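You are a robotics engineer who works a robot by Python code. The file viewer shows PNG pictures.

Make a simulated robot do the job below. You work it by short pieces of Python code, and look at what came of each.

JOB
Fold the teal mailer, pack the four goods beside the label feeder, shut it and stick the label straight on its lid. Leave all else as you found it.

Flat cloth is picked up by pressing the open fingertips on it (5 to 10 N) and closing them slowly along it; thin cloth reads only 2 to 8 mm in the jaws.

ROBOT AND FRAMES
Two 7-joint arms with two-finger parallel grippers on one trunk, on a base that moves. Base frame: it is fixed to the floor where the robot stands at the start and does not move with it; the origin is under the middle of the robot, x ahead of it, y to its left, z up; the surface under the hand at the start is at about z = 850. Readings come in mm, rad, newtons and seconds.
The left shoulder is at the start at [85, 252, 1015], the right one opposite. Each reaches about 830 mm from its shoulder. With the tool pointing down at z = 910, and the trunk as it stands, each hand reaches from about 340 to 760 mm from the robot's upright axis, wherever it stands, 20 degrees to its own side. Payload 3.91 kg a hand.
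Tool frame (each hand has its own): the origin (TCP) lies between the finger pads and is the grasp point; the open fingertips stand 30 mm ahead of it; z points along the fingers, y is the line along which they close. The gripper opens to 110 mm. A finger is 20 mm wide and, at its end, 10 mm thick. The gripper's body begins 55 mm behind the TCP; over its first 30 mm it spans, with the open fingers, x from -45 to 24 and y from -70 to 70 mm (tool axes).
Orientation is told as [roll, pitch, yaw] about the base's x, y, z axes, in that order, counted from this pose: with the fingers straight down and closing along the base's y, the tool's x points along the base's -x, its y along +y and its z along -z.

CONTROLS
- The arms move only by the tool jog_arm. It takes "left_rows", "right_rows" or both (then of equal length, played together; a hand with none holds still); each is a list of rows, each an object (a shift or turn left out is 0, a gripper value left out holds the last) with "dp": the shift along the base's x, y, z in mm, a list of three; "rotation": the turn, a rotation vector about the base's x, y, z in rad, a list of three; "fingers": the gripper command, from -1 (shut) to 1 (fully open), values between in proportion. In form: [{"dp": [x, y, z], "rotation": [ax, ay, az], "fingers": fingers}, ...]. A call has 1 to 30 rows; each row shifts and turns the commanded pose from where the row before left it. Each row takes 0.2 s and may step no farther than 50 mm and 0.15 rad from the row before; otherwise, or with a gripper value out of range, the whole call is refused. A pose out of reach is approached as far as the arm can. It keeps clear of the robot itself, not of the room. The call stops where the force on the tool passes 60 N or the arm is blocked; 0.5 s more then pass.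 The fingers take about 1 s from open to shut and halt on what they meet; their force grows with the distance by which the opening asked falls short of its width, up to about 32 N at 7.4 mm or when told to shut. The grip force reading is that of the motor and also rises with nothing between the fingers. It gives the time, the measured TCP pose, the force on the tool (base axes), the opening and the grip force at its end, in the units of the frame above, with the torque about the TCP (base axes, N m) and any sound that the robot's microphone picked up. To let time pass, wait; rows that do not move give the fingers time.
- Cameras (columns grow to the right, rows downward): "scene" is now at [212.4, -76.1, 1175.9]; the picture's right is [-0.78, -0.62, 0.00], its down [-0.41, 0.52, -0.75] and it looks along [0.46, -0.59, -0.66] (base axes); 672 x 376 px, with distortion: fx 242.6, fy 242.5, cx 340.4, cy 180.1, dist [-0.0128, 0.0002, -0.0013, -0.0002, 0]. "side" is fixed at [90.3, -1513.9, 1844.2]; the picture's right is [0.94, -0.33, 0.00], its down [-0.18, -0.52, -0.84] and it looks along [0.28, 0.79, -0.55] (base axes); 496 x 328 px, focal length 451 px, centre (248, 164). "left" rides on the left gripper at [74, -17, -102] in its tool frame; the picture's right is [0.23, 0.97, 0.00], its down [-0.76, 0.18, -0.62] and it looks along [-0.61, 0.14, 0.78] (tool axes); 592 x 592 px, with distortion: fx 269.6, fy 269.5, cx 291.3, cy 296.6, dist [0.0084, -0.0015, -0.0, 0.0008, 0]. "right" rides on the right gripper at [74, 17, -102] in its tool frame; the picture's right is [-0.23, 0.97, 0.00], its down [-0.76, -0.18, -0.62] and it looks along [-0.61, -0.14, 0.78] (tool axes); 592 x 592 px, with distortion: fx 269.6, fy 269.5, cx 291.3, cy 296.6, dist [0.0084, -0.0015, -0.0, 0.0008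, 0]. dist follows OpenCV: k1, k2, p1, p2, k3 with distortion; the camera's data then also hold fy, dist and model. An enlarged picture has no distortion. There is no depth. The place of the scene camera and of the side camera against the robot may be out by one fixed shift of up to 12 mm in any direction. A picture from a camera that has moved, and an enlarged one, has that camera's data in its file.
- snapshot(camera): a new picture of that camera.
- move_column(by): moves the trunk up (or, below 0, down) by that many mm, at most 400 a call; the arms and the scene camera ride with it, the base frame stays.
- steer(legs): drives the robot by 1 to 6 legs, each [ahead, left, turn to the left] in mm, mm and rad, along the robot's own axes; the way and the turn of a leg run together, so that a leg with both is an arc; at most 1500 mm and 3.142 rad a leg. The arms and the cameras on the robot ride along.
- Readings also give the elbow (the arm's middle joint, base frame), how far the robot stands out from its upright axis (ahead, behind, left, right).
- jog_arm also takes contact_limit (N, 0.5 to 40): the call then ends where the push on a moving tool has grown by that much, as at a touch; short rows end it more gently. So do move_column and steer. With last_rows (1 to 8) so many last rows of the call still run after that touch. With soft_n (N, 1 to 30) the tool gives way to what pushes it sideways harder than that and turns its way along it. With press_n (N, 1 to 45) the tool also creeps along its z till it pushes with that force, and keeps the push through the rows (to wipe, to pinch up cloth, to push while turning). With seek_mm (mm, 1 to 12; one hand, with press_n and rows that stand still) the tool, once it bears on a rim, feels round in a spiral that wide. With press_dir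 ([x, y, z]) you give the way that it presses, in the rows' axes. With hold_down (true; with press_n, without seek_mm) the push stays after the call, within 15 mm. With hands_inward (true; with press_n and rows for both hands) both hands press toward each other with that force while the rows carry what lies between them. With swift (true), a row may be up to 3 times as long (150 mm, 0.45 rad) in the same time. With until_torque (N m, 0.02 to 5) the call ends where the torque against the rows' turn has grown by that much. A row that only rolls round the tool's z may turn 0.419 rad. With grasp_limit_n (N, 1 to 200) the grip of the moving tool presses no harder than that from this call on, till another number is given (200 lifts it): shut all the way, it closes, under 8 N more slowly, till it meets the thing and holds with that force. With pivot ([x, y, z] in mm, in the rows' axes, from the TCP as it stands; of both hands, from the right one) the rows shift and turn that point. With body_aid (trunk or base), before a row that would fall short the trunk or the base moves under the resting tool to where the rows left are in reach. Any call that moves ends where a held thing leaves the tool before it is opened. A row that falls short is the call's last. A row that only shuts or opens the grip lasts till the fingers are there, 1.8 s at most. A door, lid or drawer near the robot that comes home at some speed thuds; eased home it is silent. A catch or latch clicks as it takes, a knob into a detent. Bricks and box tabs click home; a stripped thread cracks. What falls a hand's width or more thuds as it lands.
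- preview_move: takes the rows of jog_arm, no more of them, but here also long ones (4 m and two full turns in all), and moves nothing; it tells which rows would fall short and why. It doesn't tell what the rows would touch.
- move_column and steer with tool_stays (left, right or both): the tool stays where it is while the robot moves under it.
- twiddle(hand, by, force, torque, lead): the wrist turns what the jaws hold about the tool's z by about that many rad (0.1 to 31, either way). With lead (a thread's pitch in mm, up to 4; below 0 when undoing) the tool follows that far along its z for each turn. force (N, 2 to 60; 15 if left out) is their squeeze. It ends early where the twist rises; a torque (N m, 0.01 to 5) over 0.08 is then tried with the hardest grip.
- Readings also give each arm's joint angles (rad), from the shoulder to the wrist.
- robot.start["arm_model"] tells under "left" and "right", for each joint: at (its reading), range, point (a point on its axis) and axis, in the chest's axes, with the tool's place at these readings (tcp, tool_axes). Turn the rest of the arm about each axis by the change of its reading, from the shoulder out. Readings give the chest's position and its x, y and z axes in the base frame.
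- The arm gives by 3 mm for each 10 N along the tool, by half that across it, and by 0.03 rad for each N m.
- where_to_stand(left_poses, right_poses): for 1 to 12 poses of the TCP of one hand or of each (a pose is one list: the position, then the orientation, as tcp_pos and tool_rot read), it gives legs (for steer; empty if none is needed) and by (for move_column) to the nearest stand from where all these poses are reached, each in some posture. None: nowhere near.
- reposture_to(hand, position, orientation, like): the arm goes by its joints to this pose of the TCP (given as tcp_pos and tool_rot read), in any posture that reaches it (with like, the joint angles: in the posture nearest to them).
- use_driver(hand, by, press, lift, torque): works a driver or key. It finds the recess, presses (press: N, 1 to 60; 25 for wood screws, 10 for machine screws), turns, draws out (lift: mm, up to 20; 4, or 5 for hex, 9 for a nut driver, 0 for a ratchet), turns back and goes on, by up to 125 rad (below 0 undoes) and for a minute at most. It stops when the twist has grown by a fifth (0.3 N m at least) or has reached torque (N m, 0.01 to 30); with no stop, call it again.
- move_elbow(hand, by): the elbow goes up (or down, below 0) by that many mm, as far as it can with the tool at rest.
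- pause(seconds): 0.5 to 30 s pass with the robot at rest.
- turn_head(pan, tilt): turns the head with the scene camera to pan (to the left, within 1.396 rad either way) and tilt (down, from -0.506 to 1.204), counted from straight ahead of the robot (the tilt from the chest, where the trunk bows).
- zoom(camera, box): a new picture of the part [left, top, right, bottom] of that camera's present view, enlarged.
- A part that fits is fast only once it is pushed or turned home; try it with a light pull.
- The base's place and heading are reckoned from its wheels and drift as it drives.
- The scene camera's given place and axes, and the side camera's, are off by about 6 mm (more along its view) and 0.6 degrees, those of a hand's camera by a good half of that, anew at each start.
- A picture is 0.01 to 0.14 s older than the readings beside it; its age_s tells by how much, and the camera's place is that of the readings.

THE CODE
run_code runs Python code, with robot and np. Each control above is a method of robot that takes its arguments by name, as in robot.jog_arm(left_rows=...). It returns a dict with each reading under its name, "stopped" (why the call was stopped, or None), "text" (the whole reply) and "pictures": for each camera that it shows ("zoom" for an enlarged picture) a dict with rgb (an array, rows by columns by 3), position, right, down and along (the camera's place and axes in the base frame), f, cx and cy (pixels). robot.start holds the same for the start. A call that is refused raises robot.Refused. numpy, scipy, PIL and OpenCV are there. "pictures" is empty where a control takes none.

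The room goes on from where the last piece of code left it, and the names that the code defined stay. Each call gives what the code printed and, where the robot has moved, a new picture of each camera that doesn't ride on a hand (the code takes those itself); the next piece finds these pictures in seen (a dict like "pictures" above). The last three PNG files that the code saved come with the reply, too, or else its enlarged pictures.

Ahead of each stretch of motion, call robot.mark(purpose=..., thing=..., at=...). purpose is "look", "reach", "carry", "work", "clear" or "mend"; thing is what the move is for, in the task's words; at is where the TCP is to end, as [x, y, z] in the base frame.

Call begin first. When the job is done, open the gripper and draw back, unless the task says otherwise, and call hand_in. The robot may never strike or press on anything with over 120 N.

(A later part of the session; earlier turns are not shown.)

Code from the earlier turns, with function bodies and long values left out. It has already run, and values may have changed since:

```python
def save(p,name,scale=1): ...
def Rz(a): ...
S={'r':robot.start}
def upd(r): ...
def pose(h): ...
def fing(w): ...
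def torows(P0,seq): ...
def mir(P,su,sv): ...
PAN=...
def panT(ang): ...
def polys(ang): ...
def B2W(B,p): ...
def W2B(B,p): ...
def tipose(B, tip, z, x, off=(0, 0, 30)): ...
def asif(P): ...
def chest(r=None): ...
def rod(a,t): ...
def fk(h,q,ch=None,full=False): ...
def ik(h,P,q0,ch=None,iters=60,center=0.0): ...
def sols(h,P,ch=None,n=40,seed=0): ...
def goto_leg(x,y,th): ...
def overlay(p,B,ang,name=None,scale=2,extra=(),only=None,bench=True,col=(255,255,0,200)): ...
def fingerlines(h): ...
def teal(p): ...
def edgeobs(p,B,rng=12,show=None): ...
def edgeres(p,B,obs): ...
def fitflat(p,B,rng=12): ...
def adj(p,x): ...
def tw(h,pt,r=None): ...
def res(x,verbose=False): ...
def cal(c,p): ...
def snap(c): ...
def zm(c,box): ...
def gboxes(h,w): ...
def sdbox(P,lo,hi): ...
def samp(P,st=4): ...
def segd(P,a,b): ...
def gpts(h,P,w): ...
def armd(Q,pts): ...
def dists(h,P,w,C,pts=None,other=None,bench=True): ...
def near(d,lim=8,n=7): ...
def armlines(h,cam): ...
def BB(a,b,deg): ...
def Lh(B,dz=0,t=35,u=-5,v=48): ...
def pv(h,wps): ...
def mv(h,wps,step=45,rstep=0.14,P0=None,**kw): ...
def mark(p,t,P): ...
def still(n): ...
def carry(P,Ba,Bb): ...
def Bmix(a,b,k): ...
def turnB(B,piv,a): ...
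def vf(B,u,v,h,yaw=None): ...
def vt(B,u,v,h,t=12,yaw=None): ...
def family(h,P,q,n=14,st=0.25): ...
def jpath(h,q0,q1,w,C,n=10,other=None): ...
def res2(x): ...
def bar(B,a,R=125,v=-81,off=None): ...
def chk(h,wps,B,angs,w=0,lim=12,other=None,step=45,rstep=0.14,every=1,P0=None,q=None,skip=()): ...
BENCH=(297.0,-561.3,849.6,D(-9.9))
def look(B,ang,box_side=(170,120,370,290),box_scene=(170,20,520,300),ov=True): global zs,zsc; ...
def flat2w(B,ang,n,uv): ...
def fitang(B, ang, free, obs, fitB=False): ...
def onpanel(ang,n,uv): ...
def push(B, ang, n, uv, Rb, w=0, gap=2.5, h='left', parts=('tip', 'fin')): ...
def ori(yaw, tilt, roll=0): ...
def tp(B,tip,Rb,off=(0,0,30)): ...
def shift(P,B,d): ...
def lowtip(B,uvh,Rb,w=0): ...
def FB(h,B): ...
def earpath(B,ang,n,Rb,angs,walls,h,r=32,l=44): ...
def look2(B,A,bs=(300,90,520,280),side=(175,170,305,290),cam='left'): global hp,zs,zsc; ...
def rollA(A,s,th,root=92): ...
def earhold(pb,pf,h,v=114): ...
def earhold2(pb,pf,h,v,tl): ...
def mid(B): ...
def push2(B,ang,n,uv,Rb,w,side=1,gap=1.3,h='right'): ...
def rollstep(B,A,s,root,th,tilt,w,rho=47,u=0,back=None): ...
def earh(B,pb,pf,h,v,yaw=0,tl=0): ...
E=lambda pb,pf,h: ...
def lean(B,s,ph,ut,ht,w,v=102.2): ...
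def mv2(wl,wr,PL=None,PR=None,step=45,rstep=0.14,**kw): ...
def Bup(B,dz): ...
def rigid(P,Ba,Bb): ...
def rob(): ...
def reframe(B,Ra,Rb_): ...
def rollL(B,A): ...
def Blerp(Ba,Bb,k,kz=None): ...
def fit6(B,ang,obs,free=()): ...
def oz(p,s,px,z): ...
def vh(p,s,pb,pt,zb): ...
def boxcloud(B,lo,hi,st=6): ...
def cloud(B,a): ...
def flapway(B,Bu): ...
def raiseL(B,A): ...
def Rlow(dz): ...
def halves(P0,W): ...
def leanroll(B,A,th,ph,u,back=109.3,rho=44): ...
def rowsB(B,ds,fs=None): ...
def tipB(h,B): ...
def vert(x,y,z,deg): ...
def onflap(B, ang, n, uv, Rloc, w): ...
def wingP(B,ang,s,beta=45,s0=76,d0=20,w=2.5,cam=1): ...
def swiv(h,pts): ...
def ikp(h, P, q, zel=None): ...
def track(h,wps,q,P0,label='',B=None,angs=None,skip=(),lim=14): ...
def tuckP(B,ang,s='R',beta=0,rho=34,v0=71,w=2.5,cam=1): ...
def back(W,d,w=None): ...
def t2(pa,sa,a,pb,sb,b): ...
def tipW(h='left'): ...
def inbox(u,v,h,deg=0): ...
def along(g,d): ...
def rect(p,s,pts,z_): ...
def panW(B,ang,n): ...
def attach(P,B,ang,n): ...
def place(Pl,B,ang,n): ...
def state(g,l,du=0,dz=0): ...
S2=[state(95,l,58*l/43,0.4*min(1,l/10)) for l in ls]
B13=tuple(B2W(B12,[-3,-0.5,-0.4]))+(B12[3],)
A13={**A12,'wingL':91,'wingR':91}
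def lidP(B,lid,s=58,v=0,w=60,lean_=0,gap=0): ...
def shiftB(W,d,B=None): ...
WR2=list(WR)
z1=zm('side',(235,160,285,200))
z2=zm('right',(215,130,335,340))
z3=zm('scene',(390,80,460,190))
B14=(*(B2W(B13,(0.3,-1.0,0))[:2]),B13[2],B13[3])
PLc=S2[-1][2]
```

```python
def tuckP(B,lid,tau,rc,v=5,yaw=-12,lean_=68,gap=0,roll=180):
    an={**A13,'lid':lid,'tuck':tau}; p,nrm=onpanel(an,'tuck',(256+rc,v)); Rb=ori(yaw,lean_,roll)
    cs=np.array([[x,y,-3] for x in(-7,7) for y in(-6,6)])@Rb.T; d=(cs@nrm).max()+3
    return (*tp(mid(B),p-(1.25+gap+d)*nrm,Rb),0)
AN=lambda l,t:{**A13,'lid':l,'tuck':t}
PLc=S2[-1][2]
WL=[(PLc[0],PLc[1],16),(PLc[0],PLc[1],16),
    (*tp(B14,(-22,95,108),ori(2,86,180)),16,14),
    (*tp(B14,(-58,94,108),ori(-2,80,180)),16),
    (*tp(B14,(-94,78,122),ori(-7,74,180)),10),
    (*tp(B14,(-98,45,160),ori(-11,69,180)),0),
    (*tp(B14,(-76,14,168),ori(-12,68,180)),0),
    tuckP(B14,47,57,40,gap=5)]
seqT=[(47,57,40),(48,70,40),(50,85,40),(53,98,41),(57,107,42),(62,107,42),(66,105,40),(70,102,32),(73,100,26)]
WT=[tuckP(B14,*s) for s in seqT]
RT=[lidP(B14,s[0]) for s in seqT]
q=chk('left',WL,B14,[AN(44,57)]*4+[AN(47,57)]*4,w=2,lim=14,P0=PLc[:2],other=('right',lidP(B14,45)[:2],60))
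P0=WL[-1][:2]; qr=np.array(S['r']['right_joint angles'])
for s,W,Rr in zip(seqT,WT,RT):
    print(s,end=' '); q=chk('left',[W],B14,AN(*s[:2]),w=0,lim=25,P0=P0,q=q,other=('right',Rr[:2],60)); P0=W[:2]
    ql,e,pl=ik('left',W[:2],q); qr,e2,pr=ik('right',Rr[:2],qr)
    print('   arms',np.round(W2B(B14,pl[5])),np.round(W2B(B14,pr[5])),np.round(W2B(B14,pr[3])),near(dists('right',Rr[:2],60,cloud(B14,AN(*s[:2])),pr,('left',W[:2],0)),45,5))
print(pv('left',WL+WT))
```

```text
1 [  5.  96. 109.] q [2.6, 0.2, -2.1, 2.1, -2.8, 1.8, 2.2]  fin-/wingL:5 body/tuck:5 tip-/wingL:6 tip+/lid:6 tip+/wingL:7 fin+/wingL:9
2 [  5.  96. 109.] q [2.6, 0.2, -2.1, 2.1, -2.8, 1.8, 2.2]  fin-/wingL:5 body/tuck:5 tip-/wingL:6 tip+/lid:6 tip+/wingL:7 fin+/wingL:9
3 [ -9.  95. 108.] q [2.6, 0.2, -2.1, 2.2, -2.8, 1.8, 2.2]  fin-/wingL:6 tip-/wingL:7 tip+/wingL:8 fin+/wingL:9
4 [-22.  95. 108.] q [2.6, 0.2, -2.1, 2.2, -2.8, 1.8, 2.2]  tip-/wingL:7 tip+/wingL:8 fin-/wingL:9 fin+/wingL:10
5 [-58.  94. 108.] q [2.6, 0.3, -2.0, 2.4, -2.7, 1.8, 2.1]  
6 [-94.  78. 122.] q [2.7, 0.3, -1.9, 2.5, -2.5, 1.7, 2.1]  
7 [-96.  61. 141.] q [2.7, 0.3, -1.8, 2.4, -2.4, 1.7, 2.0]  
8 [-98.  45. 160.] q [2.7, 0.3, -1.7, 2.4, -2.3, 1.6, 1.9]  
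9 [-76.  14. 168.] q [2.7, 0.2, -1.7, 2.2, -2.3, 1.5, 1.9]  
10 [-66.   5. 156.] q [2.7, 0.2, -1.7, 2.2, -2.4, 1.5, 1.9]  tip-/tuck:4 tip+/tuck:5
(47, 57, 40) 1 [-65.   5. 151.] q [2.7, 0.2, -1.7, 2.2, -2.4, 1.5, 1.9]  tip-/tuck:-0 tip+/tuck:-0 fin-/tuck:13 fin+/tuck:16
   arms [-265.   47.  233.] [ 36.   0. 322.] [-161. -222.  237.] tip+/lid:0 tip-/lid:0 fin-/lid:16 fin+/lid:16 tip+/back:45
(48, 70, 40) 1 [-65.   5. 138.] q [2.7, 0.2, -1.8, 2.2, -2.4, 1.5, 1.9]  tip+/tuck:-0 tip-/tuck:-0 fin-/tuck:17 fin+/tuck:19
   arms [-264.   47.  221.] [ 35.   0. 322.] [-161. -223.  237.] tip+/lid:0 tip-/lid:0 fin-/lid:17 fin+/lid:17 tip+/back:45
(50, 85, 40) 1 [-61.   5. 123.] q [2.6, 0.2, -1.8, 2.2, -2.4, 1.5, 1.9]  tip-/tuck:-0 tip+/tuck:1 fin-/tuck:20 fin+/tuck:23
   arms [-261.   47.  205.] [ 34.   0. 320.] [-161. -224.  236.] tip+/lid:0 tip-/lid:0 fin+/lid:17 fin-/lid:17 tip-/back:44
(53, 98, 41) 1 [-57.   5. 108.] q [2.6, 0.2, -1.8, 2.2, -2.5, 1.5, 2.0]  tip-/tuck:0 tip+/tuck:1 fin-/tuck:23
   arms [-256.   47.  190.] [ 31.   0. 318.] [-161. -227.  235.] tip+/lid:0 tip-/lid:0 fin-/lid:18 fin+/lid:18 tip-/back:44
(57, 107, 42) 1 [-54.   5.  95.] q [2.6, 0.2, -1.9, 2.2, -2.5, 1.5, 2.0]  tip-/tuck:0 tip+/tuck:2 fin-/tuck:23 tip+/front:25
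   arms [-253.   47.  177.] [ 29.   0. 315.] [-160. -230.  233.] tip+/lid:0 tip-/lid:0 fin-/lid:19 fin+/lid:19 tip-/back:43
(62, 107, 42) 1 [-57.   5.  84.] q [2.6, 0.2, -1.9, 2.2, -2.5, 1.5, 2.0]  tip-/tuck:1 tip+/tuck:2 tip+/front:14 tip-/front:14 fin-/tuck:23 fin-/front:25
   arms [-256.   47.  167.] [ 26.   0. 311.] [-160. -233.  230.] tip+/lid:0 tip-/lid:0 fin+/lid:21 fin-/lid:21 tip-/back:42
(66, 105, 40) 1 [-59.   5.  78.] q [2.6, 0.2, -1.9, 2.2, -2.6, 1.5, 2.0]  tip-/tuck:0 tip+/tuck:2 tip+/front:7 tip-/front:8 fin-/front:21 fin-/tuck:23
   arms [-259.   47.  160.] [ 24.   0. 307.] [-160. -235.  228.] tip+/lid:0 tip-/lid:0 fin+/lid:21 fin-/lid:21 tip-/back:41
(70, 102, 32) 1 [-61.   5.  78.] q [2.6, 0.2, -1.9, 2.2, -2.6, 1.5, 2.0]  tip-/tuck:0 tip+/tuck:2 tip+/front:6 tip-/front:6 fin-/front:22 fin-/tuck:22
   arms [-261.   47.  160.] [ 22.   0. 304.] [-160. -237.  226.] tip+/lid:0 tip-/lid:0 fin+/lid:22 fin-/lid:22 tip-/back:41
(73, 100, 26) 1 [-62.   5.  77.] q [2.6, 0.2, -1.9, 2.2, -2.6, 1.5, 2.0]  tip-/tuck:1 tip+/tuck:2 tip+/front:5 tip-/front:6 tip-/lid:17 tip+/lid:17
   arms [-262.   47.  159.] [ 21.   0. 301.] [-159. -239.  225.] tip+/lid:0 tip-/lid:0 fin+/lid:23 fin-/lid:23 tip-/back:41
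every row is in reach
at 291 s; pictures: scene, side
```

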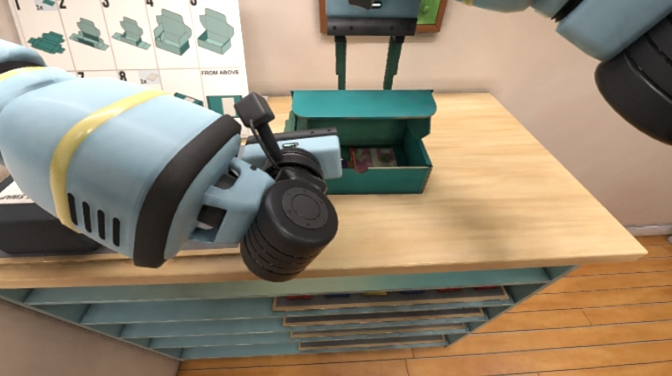

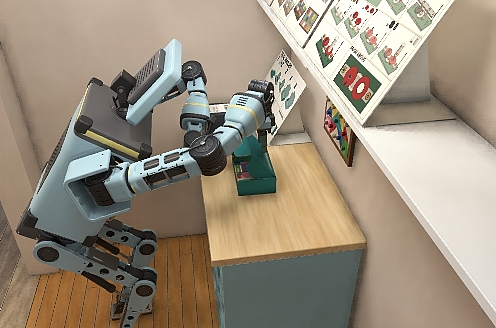

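```python
R1=lidP(B14,43,gap=5); R2=lidP(B14,43,gap=-0.8)
mark('reach','mailer lid',R2)
r=mv('right',[R1,(*R2,3)],P0=WR2[-1][:2],contact_limit=4); tipB('left',B14); tipB('right',B14)
look2(B14,A13,bs=(260,50,480,210),side=(205,100,305,200),cam=None)
```

```text
t 293.3 stopped: stopped in row 3 (right hand): the force on the tool changed by as much as was asked; the commanded pose now lies on the row's line, as far along as the tool got
  left [551.0, -101.4, 962.6] [0.86, 1.48, -2.415] F [-0.5, 0.7, 1.7] T [-0.03, 0.01, -0.05] w 2.0 g 32.2 el [440.6, 184.8, 1122.8] q [2.56, 0.23, -2.06, 2.15, -2.83, 1.76, 2.19]
  right [595.8, -204.9, 987.8] [0.006, -0.008, -0.209] F [0.2, 0.4, 0.3] T [0.02, -0.01, -0.02] w 60.2 g 0.1 el [354.1, -379.0, 1094.8] q [2.41, 0.13, -1.43, 1.0, 1.67, -1.83, 0.93]
  > right joints allow a turn about the tool's z of: [2.094, -3.84]
  > stopped in row 3 (right hand): the force on the tool changed by as much as was asked; the commanded pose now lies on the row's line, as far along as the tool got
left tip [  4.1  95.5 108.8] palm edge [-79.3  91.1 137.3] F [-0.6  0.6  1.7] T [-0.03  0.   -0.05] w 2.0
right tip [ 39.7   1.5 105.8] palm edge [ 15.5   1.  190.6] F [0.1 0.4 0.3] T [ 0.02 -0.01 -0.02] w 60.2
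at 293 s; pictures: scene, side, a.png, b.png
```

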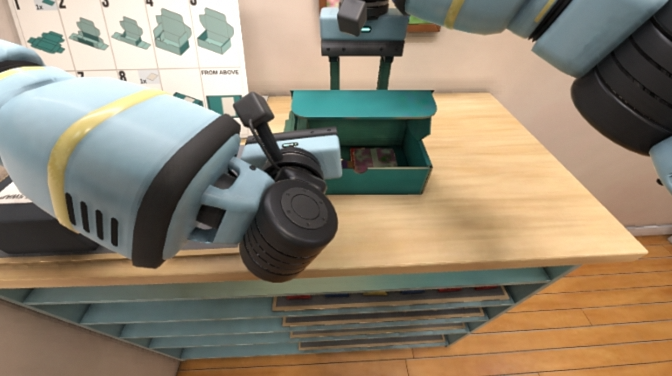

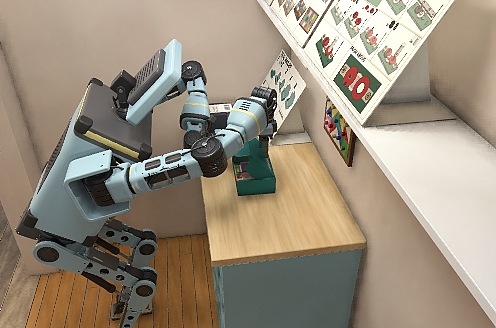

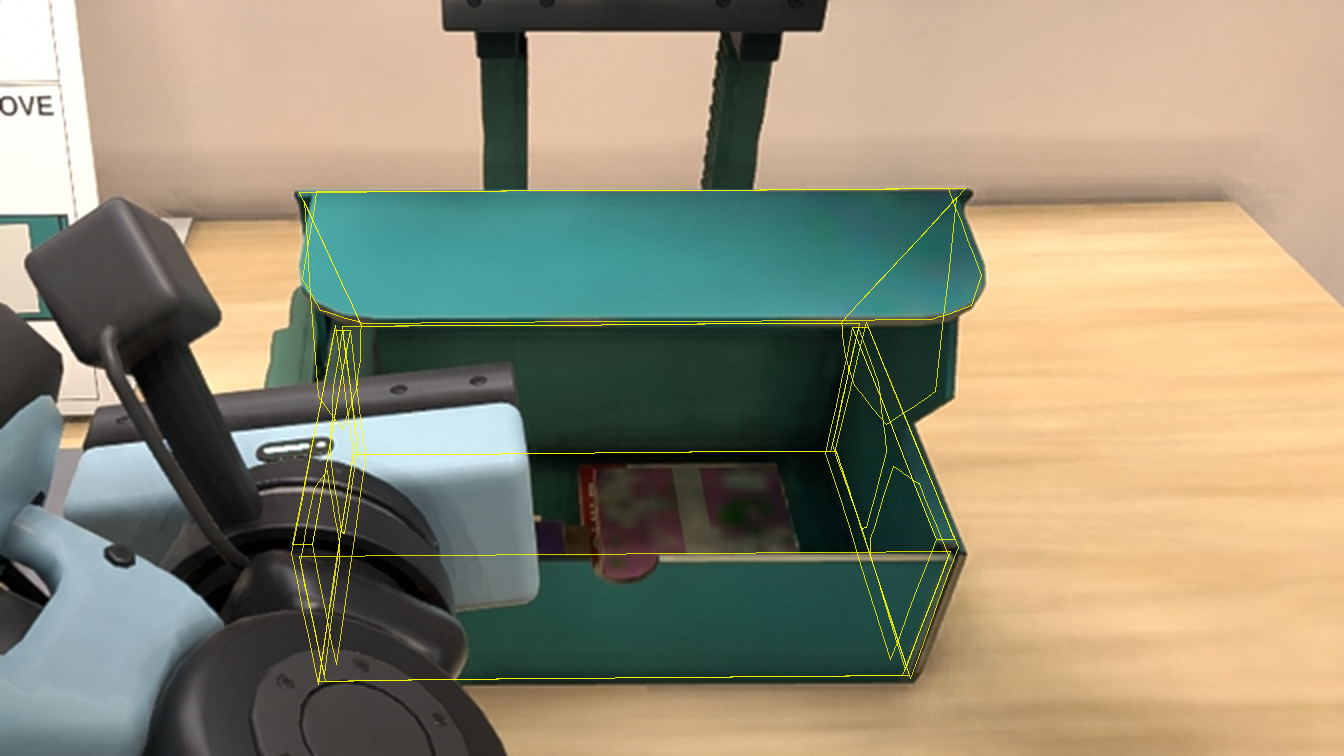

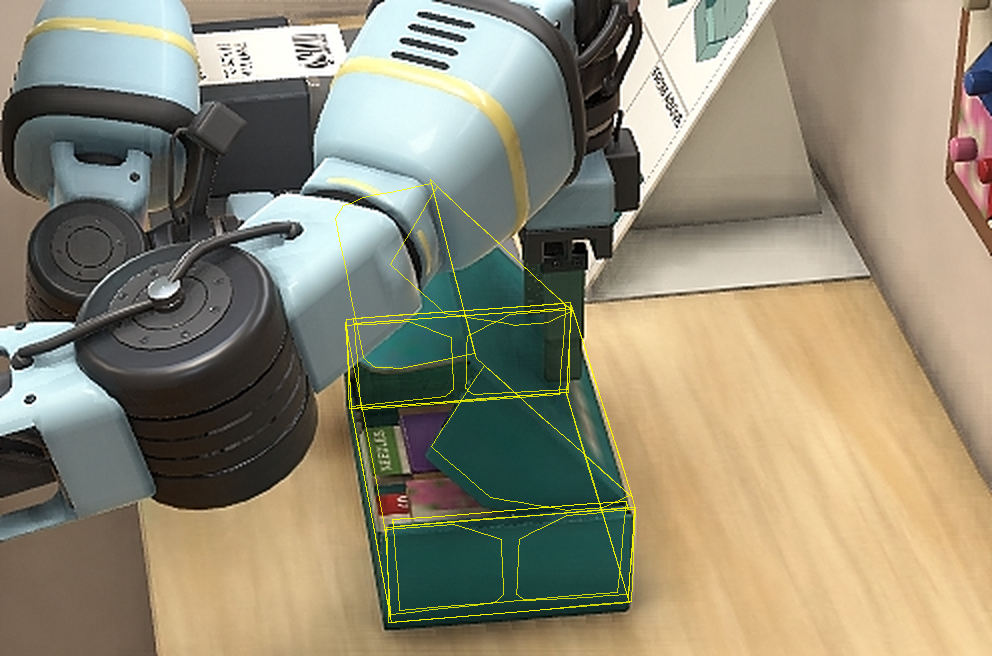

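```python
B14=(*(B2W(B14,(-0.8,-0.2,0))[:2]),B14[2],B14[3])
WT=[tuckP(B14,*s) for s in seqT]; RT=[lidP(B14,s[0]) for s in seqT]; WL[-1]=tuckP(B14,47,57,40,gap=5)
PR=pose('right')
wr=[(*PR,60)]*4+[lidP(B14,l) for l in (44,45,46,47)]
mark('reach','mailer tuck flap',WL[-1])
r=mv2(WL,wr,PL=PLc[:2],PR=PR); tipB('left',B14); tipB('right',B14)
look2(B14,AN(47,57),bs=(260,50,480,210),side=(205,100,305,200),cam='left')
```

```text
t 296.0 stopped: None
  left [467.1, -165.7, 1018.3] [0.004, 1.191, 2.725] F [0.0, -0.6, -0.3] T [0.01, -0.01, 0.04] w 0.0 g 24.5 el [428.2, 182.2, 1159.9] q [2.64, 0.23, -1.69, 2.2, -2.39, 1.55, 1.84]
  right [591.6, -205.6, 986.2] [-0.005, 0.0, -0.208] F [0.0, 0.0, 1.0] T [0.0, 0.02, 0.06] w 60.2 g 0.0 el [353.1, -379.5, 1092.8] q [2.4, 0.14, -1.43, 1.02, 1.67, -1.84, 0.94]
  > left joints allow a turn about the tool's z of: [5.061, -1.745]
  > right joints allow a turn about the tool's z of: [2.094, -3.84]
left tip [-66.6   7.4 155.2] palm edge [-135.2   22.3  208.5] F [ 0.1 -0.6 -0.3] T [ 0.01 -0.01  0.04] w 0.0
right tip [ 36.3  -0.2 104.2] palm edge [ 12.8   0.2 189.2] F [0. 0. 1.] T [-0.    0.02  0.06] w 60.2
at 296 s; pictures: scene, side, a.png, b.png, c.png
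```

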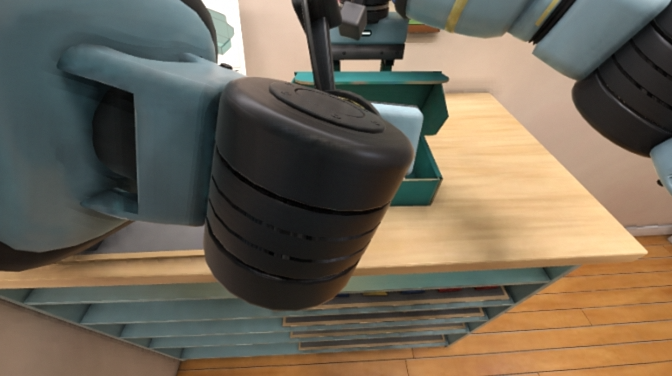

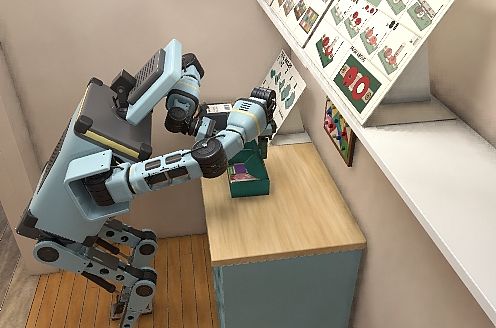

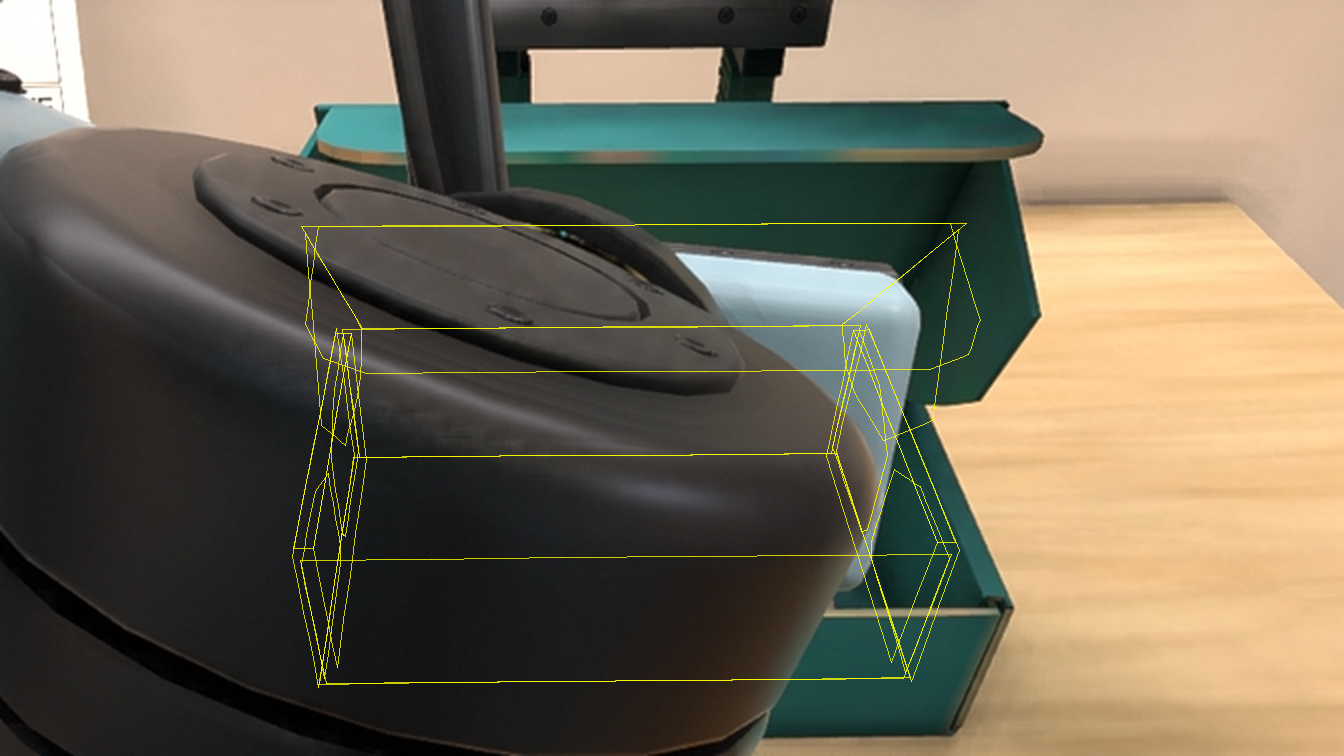

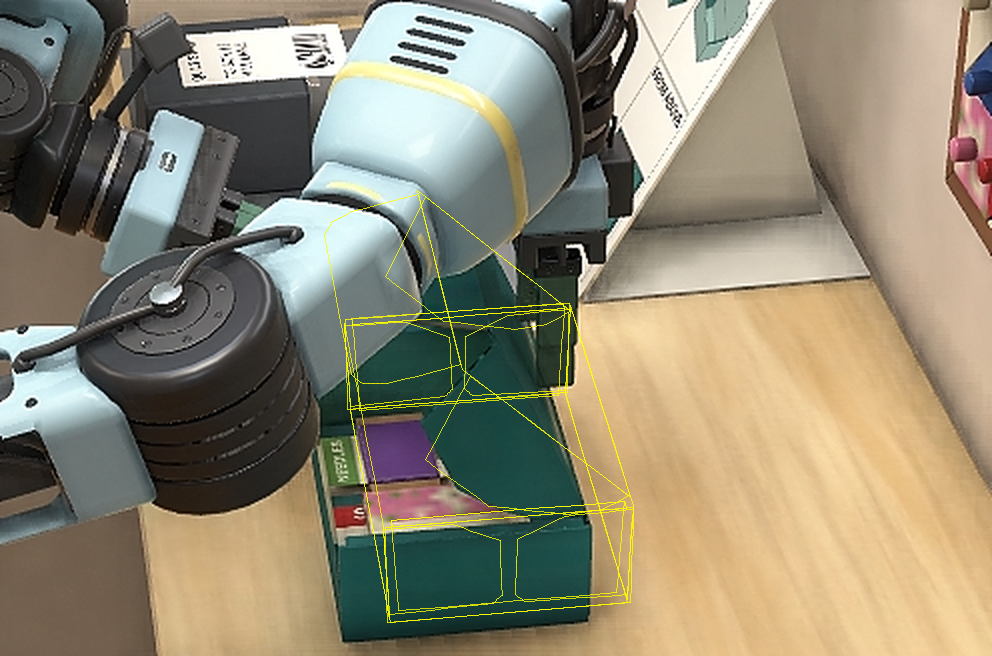

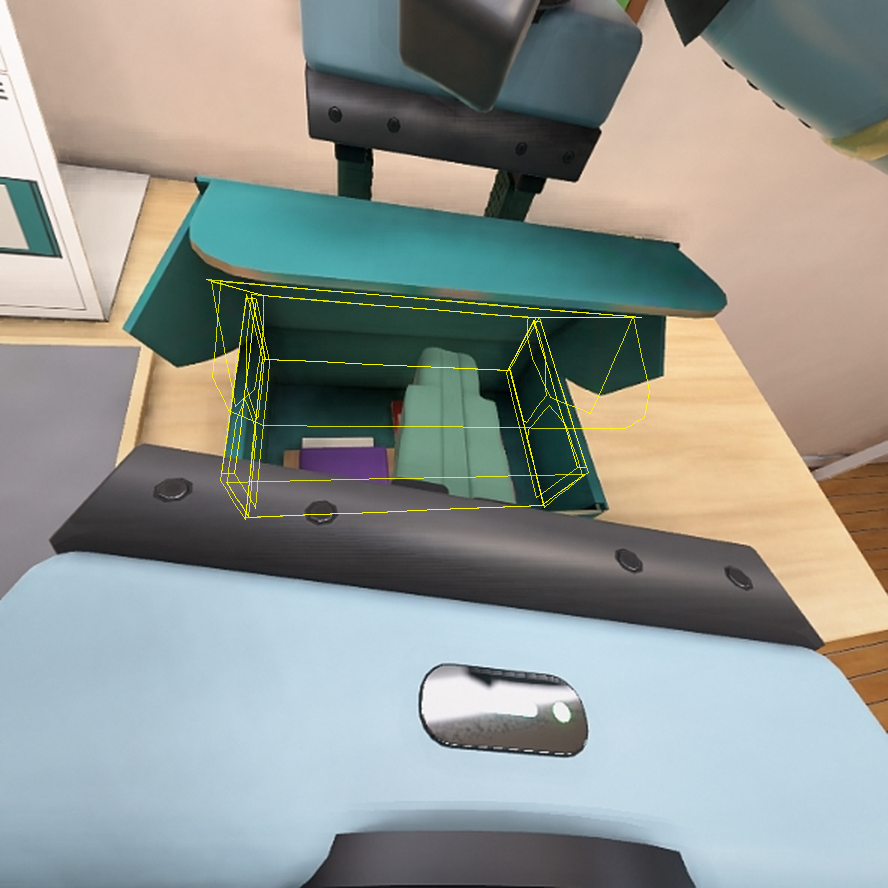

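```python
hl=zm('left',(60,90,520,400)); save(hl,'a.png',2)
hr=snap('right'); save(hr,'b.png',1.5)
zs=zm('side',(215,125,295,205)); save(zs,'c.png',2)
zsc=zm('scene',(260,50,480,215))
print(hl['rgb'].shape,zs['rgb'].shape,zsc['rgb'].shape)
for n in ('lid','tuck','wingL','wingR','front','back','sideR'): print(n,PAN[n])
```

```text
(592, 592, 3) (328, 496, 3) (378, 672, 3)
lid ('back', ('u', np.float64(128.23871376687202), 1), [(np.float64(128.23871376687202), np.float64(-95.81609556921003)), (np.float64(255.99350785915206), np.float64(-95.81609556921003)), (np.float64(255.99350785915206), np.float64(95.81609556921003)), (np.float64(128.23871376687202), np.float64(95.81609556921003))])
tuck ('lid', ('u', np.float64(255.99350785915206), 1), [(np.float64(255.99350785915206), np.float64(-90.97689882329033)), (np.float64(295.1910015011016), np.float64(-90.97689882329033)), (np.float64(307.77291304049277), np.float64(-85.16986272818669)), (np.float64(313.0960294610045), np.float64(-73.5557905379794)), (np.float64(313.0960294610045), np.float64(73.5557905379794)), (np.float64(307.77291304049277), np.float64(85.16986272818669)), (np.float64(295.1910015011016), np.float64(90.97689882329033)), (np.float64(255.99350785915206), np.float64(90.97689882329033))])
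wingL ('lid', ('v', np.float64(95.81609556921003), 1), [(np.float64(129.6904727906479), np.float64(95.81609556921003)), (np.float64(134.5296695365676), np.float64(111.30152515615306)), (np.float64(147.1115810759588), np.float64(125.81911539391216)), (np.float64(183.88947634494852), np.float64(149.0472597743267)), (np.float64(231.31360445496156), np.float64(149.0472597743267)), (np.float64(249.70255208945642), np.float64(95.81609556921003))])
wingR ('lid', ('v', np.float64(-95.81609556921003), -1), [(np.float64(129.6904727906479), np.float64(-95.81609556921003)), (np.float64(134.5296695365676), np.float64(-111.30152515615306)), (np.float64(147.1115810759588), np.float64(-125.81911539391216)), (np.float64(183.88947634494852), np.float64(-149.0472597743267)), (np.float64(231.31360445496156), np.float64(-149.0472597743267)), (np.float64(249.70255208945642), np.float64(-95.81609556921003))])
front ('base', ('u', np.float64(-65.32915606991594), -1), [(np.float64(-65.32915606991594), np.float64(-103.55881036268154)), (np.float64(-127.75479409228004), np.float64(-103.55881036268154)), (np.float64(-127.75479409228004), np.float64(103.55881036268154)), (np.float64(-65.32915606991594), np.float64(103.55881036268154))])
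back ('base', ('u', np.float64(65.32915606991594), 1), [(np.float64(65.32915606991594), np.float64(-103.55881036268154)), (np.float64(128.23871376687202), np.float64(-103.55881036268154)), (np.float64(128.23871376687202), np.float64(103.55881036268154)), (np.float64(65.32915606991594), np.float64(103.55881036268154))])
sideR ('base', ('v', np.float64(-105.9784087356414), -1), [(np.float64(-66.78091509369183), np.float64(-105.9784087356414)), (np.float64(-66.78091509369183), np.float64(-169.37188610718943)), (np.float64(66.78091509369183), np.float64(-169.37188610718943)), (np.float64(66.78091509369183), np.float64(-105.9784087356414))])
at 296 s; pictures: a.png, b.png, c.png
```

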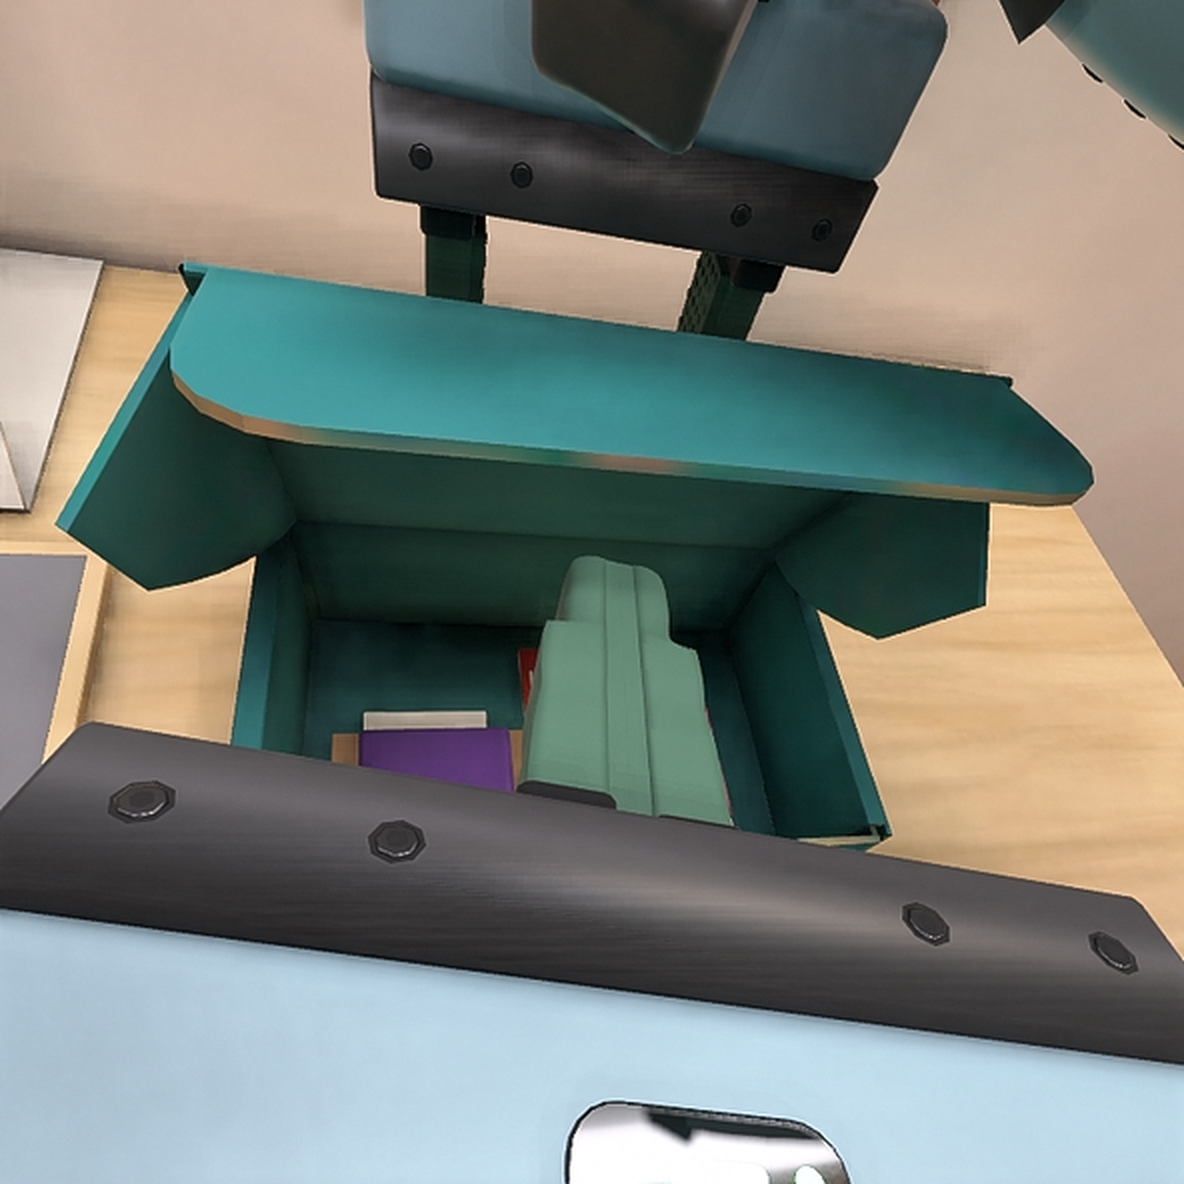

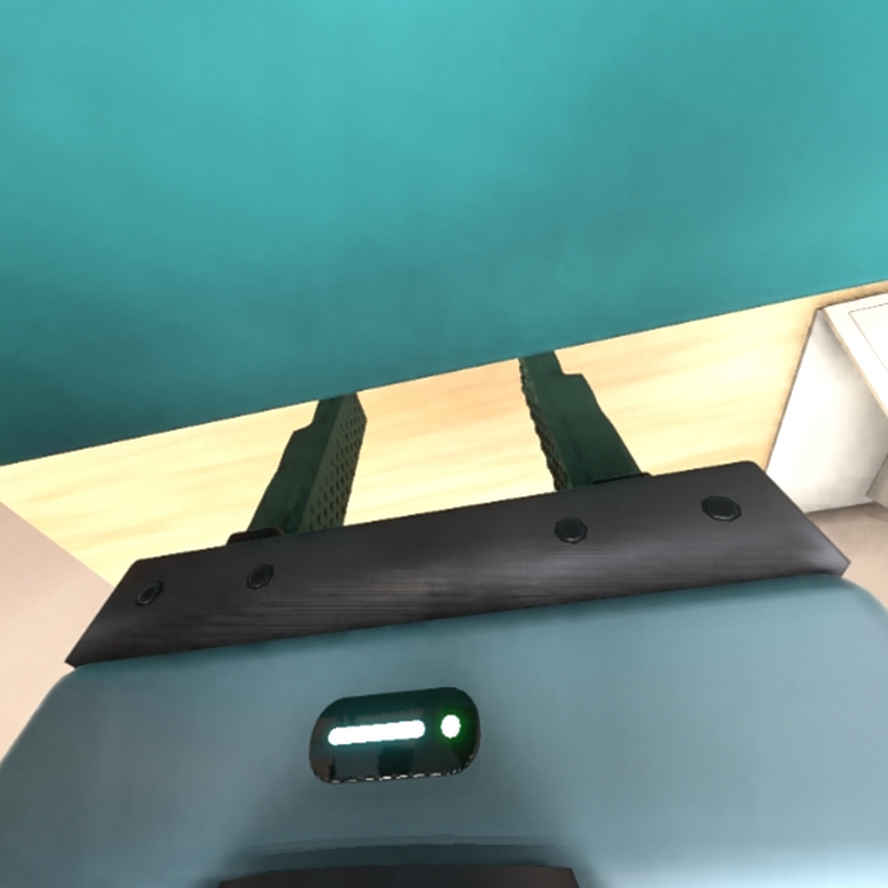

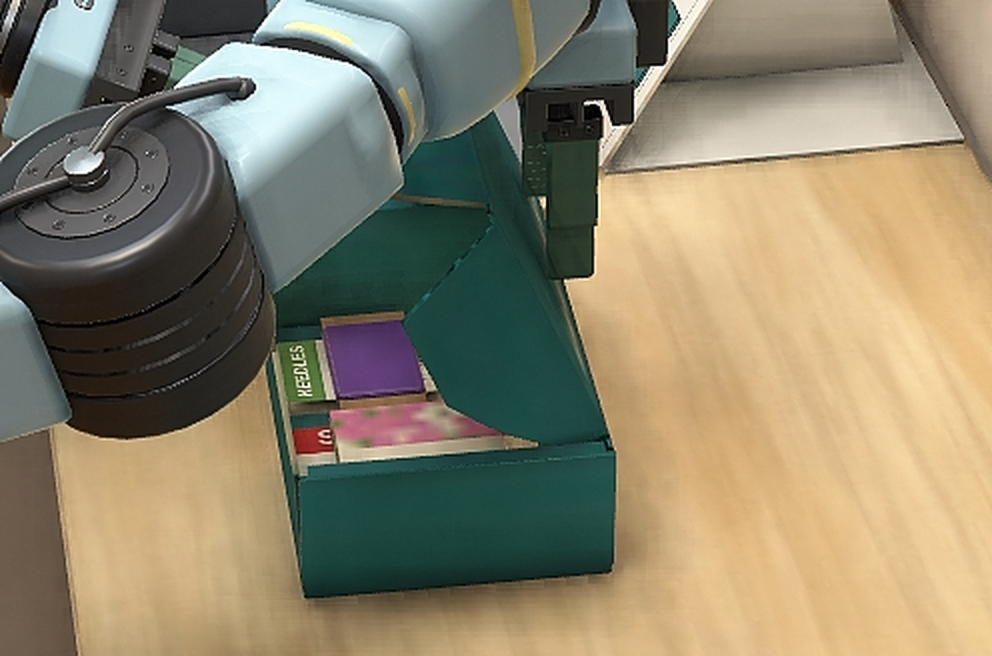

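```python
obs=[(hl,2,'lid',(256,95.8),(182,267)),(hl,2,'lid',(256,-95.8),(1010,381)),(hl,2,'wingL',(231.3,149),(62,528)),(hl,2,'wingL',(183.9,149),(149,588)),
(hl,2,'wingR',(231.3,-149),(987,605)),(hl,2,'wingR',(183.9,-149),(879,637)),(hl,2,'tuck',(313,73.6),(270,430)),(hl,2,'tuck',(313,-73.6),(1030,497)),(hl,2,'sideR',(-66.8,-169.4),(886,835)),
(zs,2,'sideR',(-66.8,-169.4),(301,479)),(zs,2,'sideR',(66.8,-169.4),(615,453)),(zs,2,'wingR',(231.3,-149),(404,320)),(zs,2,'wingR',(183.9,-149),(446,402))]
B0_=(*(B2W(B14,(-27,-5,0))[:2]),B14[2],B14[3])
A15,B15=fitang(B0_,{**A13,'lid':20,'wingL':60,'wingR':60},['lid','tuck','wingL','wingR'],obs,True)
print(B15,np.degrees(B15[3]),W2B(B14,np.array(B15[:3])),W2B(BENCH,np.array(B15[:3])))
overlay(hl,B15,A15,'a.png',2,bench=False); overlay(zsc,B15,A15,'b.png',2,bench=False); overlay(zs,B15,A15,'c.png',2,bench=False)
tipB('left',B15); tipB('right',B15)
for h,w in(('left',0),('right',60)): print(h,near(dists(h,pose(h),w,cloud(B15,A15)),30,8))
```

```text
{'back': 88.5, 'front': 88, 'lid': 24.8, 'tuck': 55.5, 'eFR': 90, 'eBR': 90, 'eFL': 90, 'eBL': 90, 'sideR': 90, 'stripR': 90, 'inR': 90, 'sideL': 90, 'stripL': 90, 'inL': 90, 'wingL': 56.2, 'wingR': 75.8} res 26.9
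(np.float64(531.0926894452788), np.float64(-195.22077087112635), np.float64(852.0), np.float64(-0.20498155917649602)) -11.744578218824353 [-25.09050823  -2.39228929   0.        ] [167.66721906 400.8754082    2.4       ]
left tip [-41.4   9.9 155.2] palm edge [-110.    25.   208.5] F [ 0.1 -0.6 -0.3] T [ 0.01 -0.01  0.04] w 0.0
right tip [ 61.4   2.  104.2] palm edge [ 37.9   2.5 189.2] F [0. 0. 1.] T [-0.    0.02  0.06] w 60.2
left tip-/tuck:23 fin-/tuck:24 tip+/tuck:24 fin+/tuck:26
right tip-/lid:2 tip+/lid:2 fin-/lid:11 fin+/lid:11 body/tuck:23 body/lid:23
at 296 s; pictures: a.png, b.png, c.png
```

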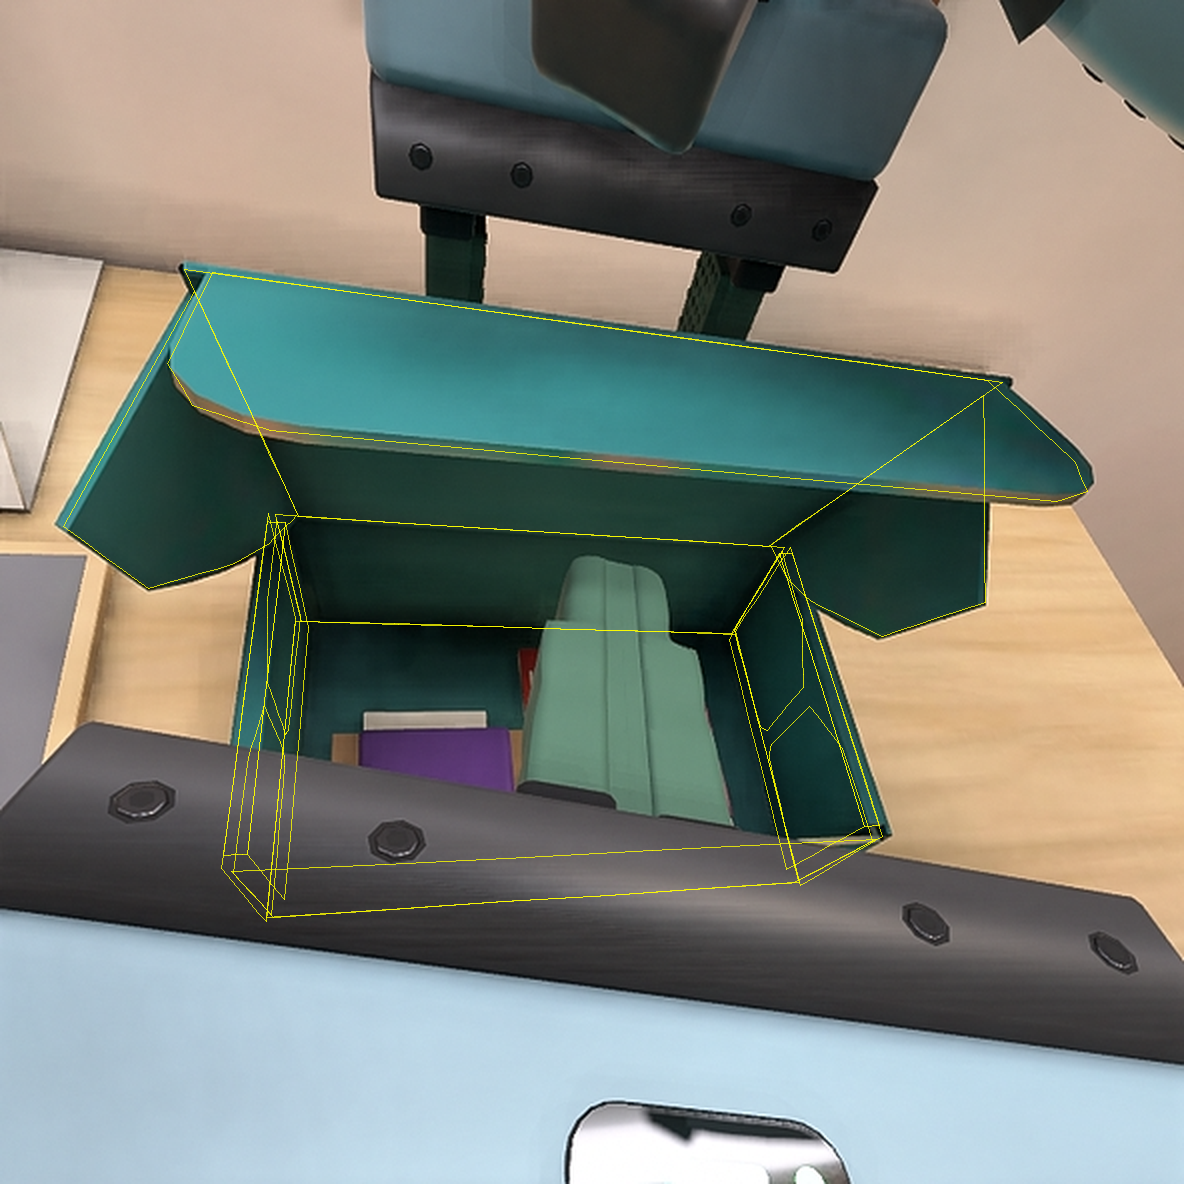

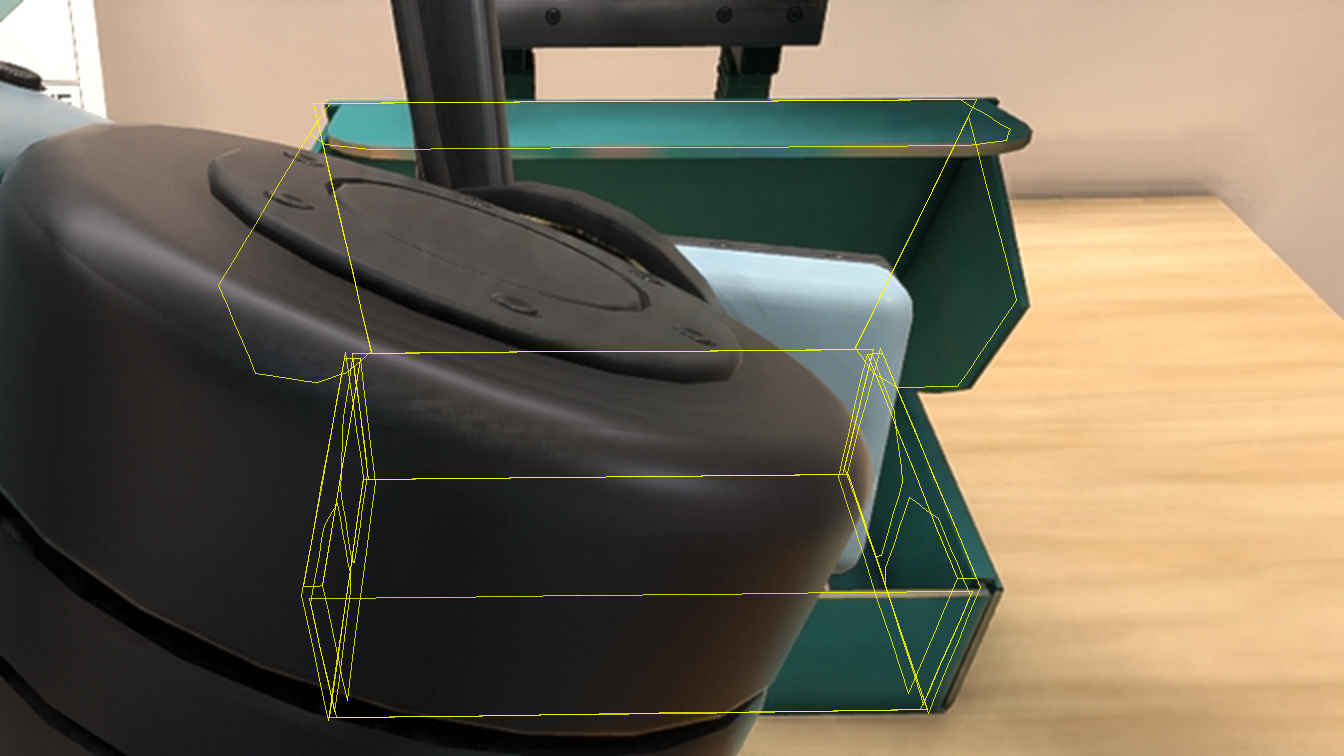

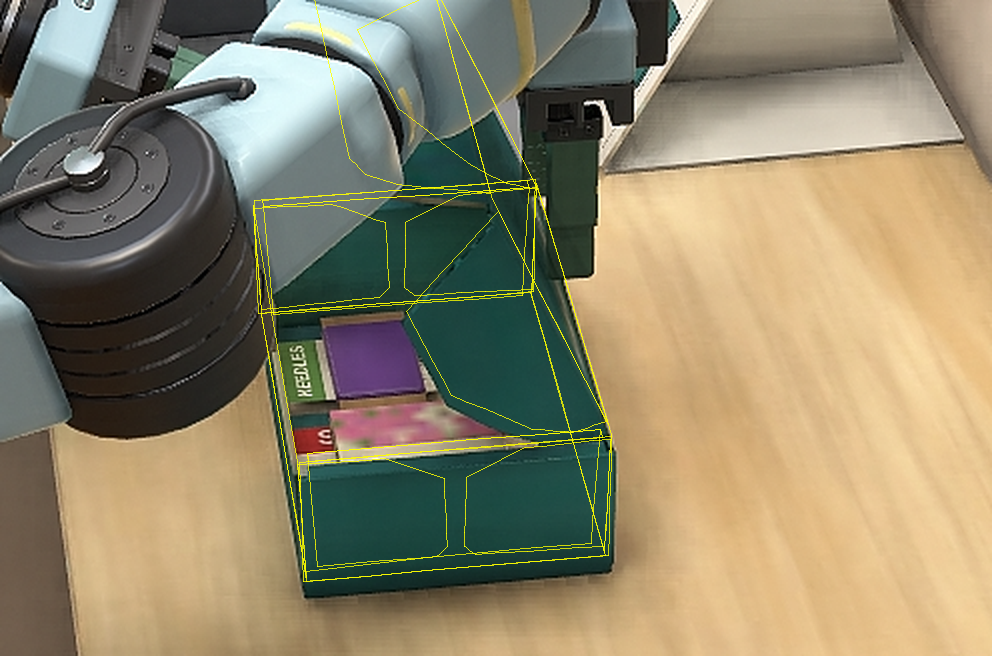

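```python
z1=zm('left',(135,195,215,275)); save(z1,'a.png',1.5)
z2=zm('left',(330,205,410,285)); save(z2,'b.png',1.5)
z3=zm('side',(245,165,280,192)); save(z3,'c.png',2)
```

```text
at 296 s; pictures: a.png, b.png, c.png
```

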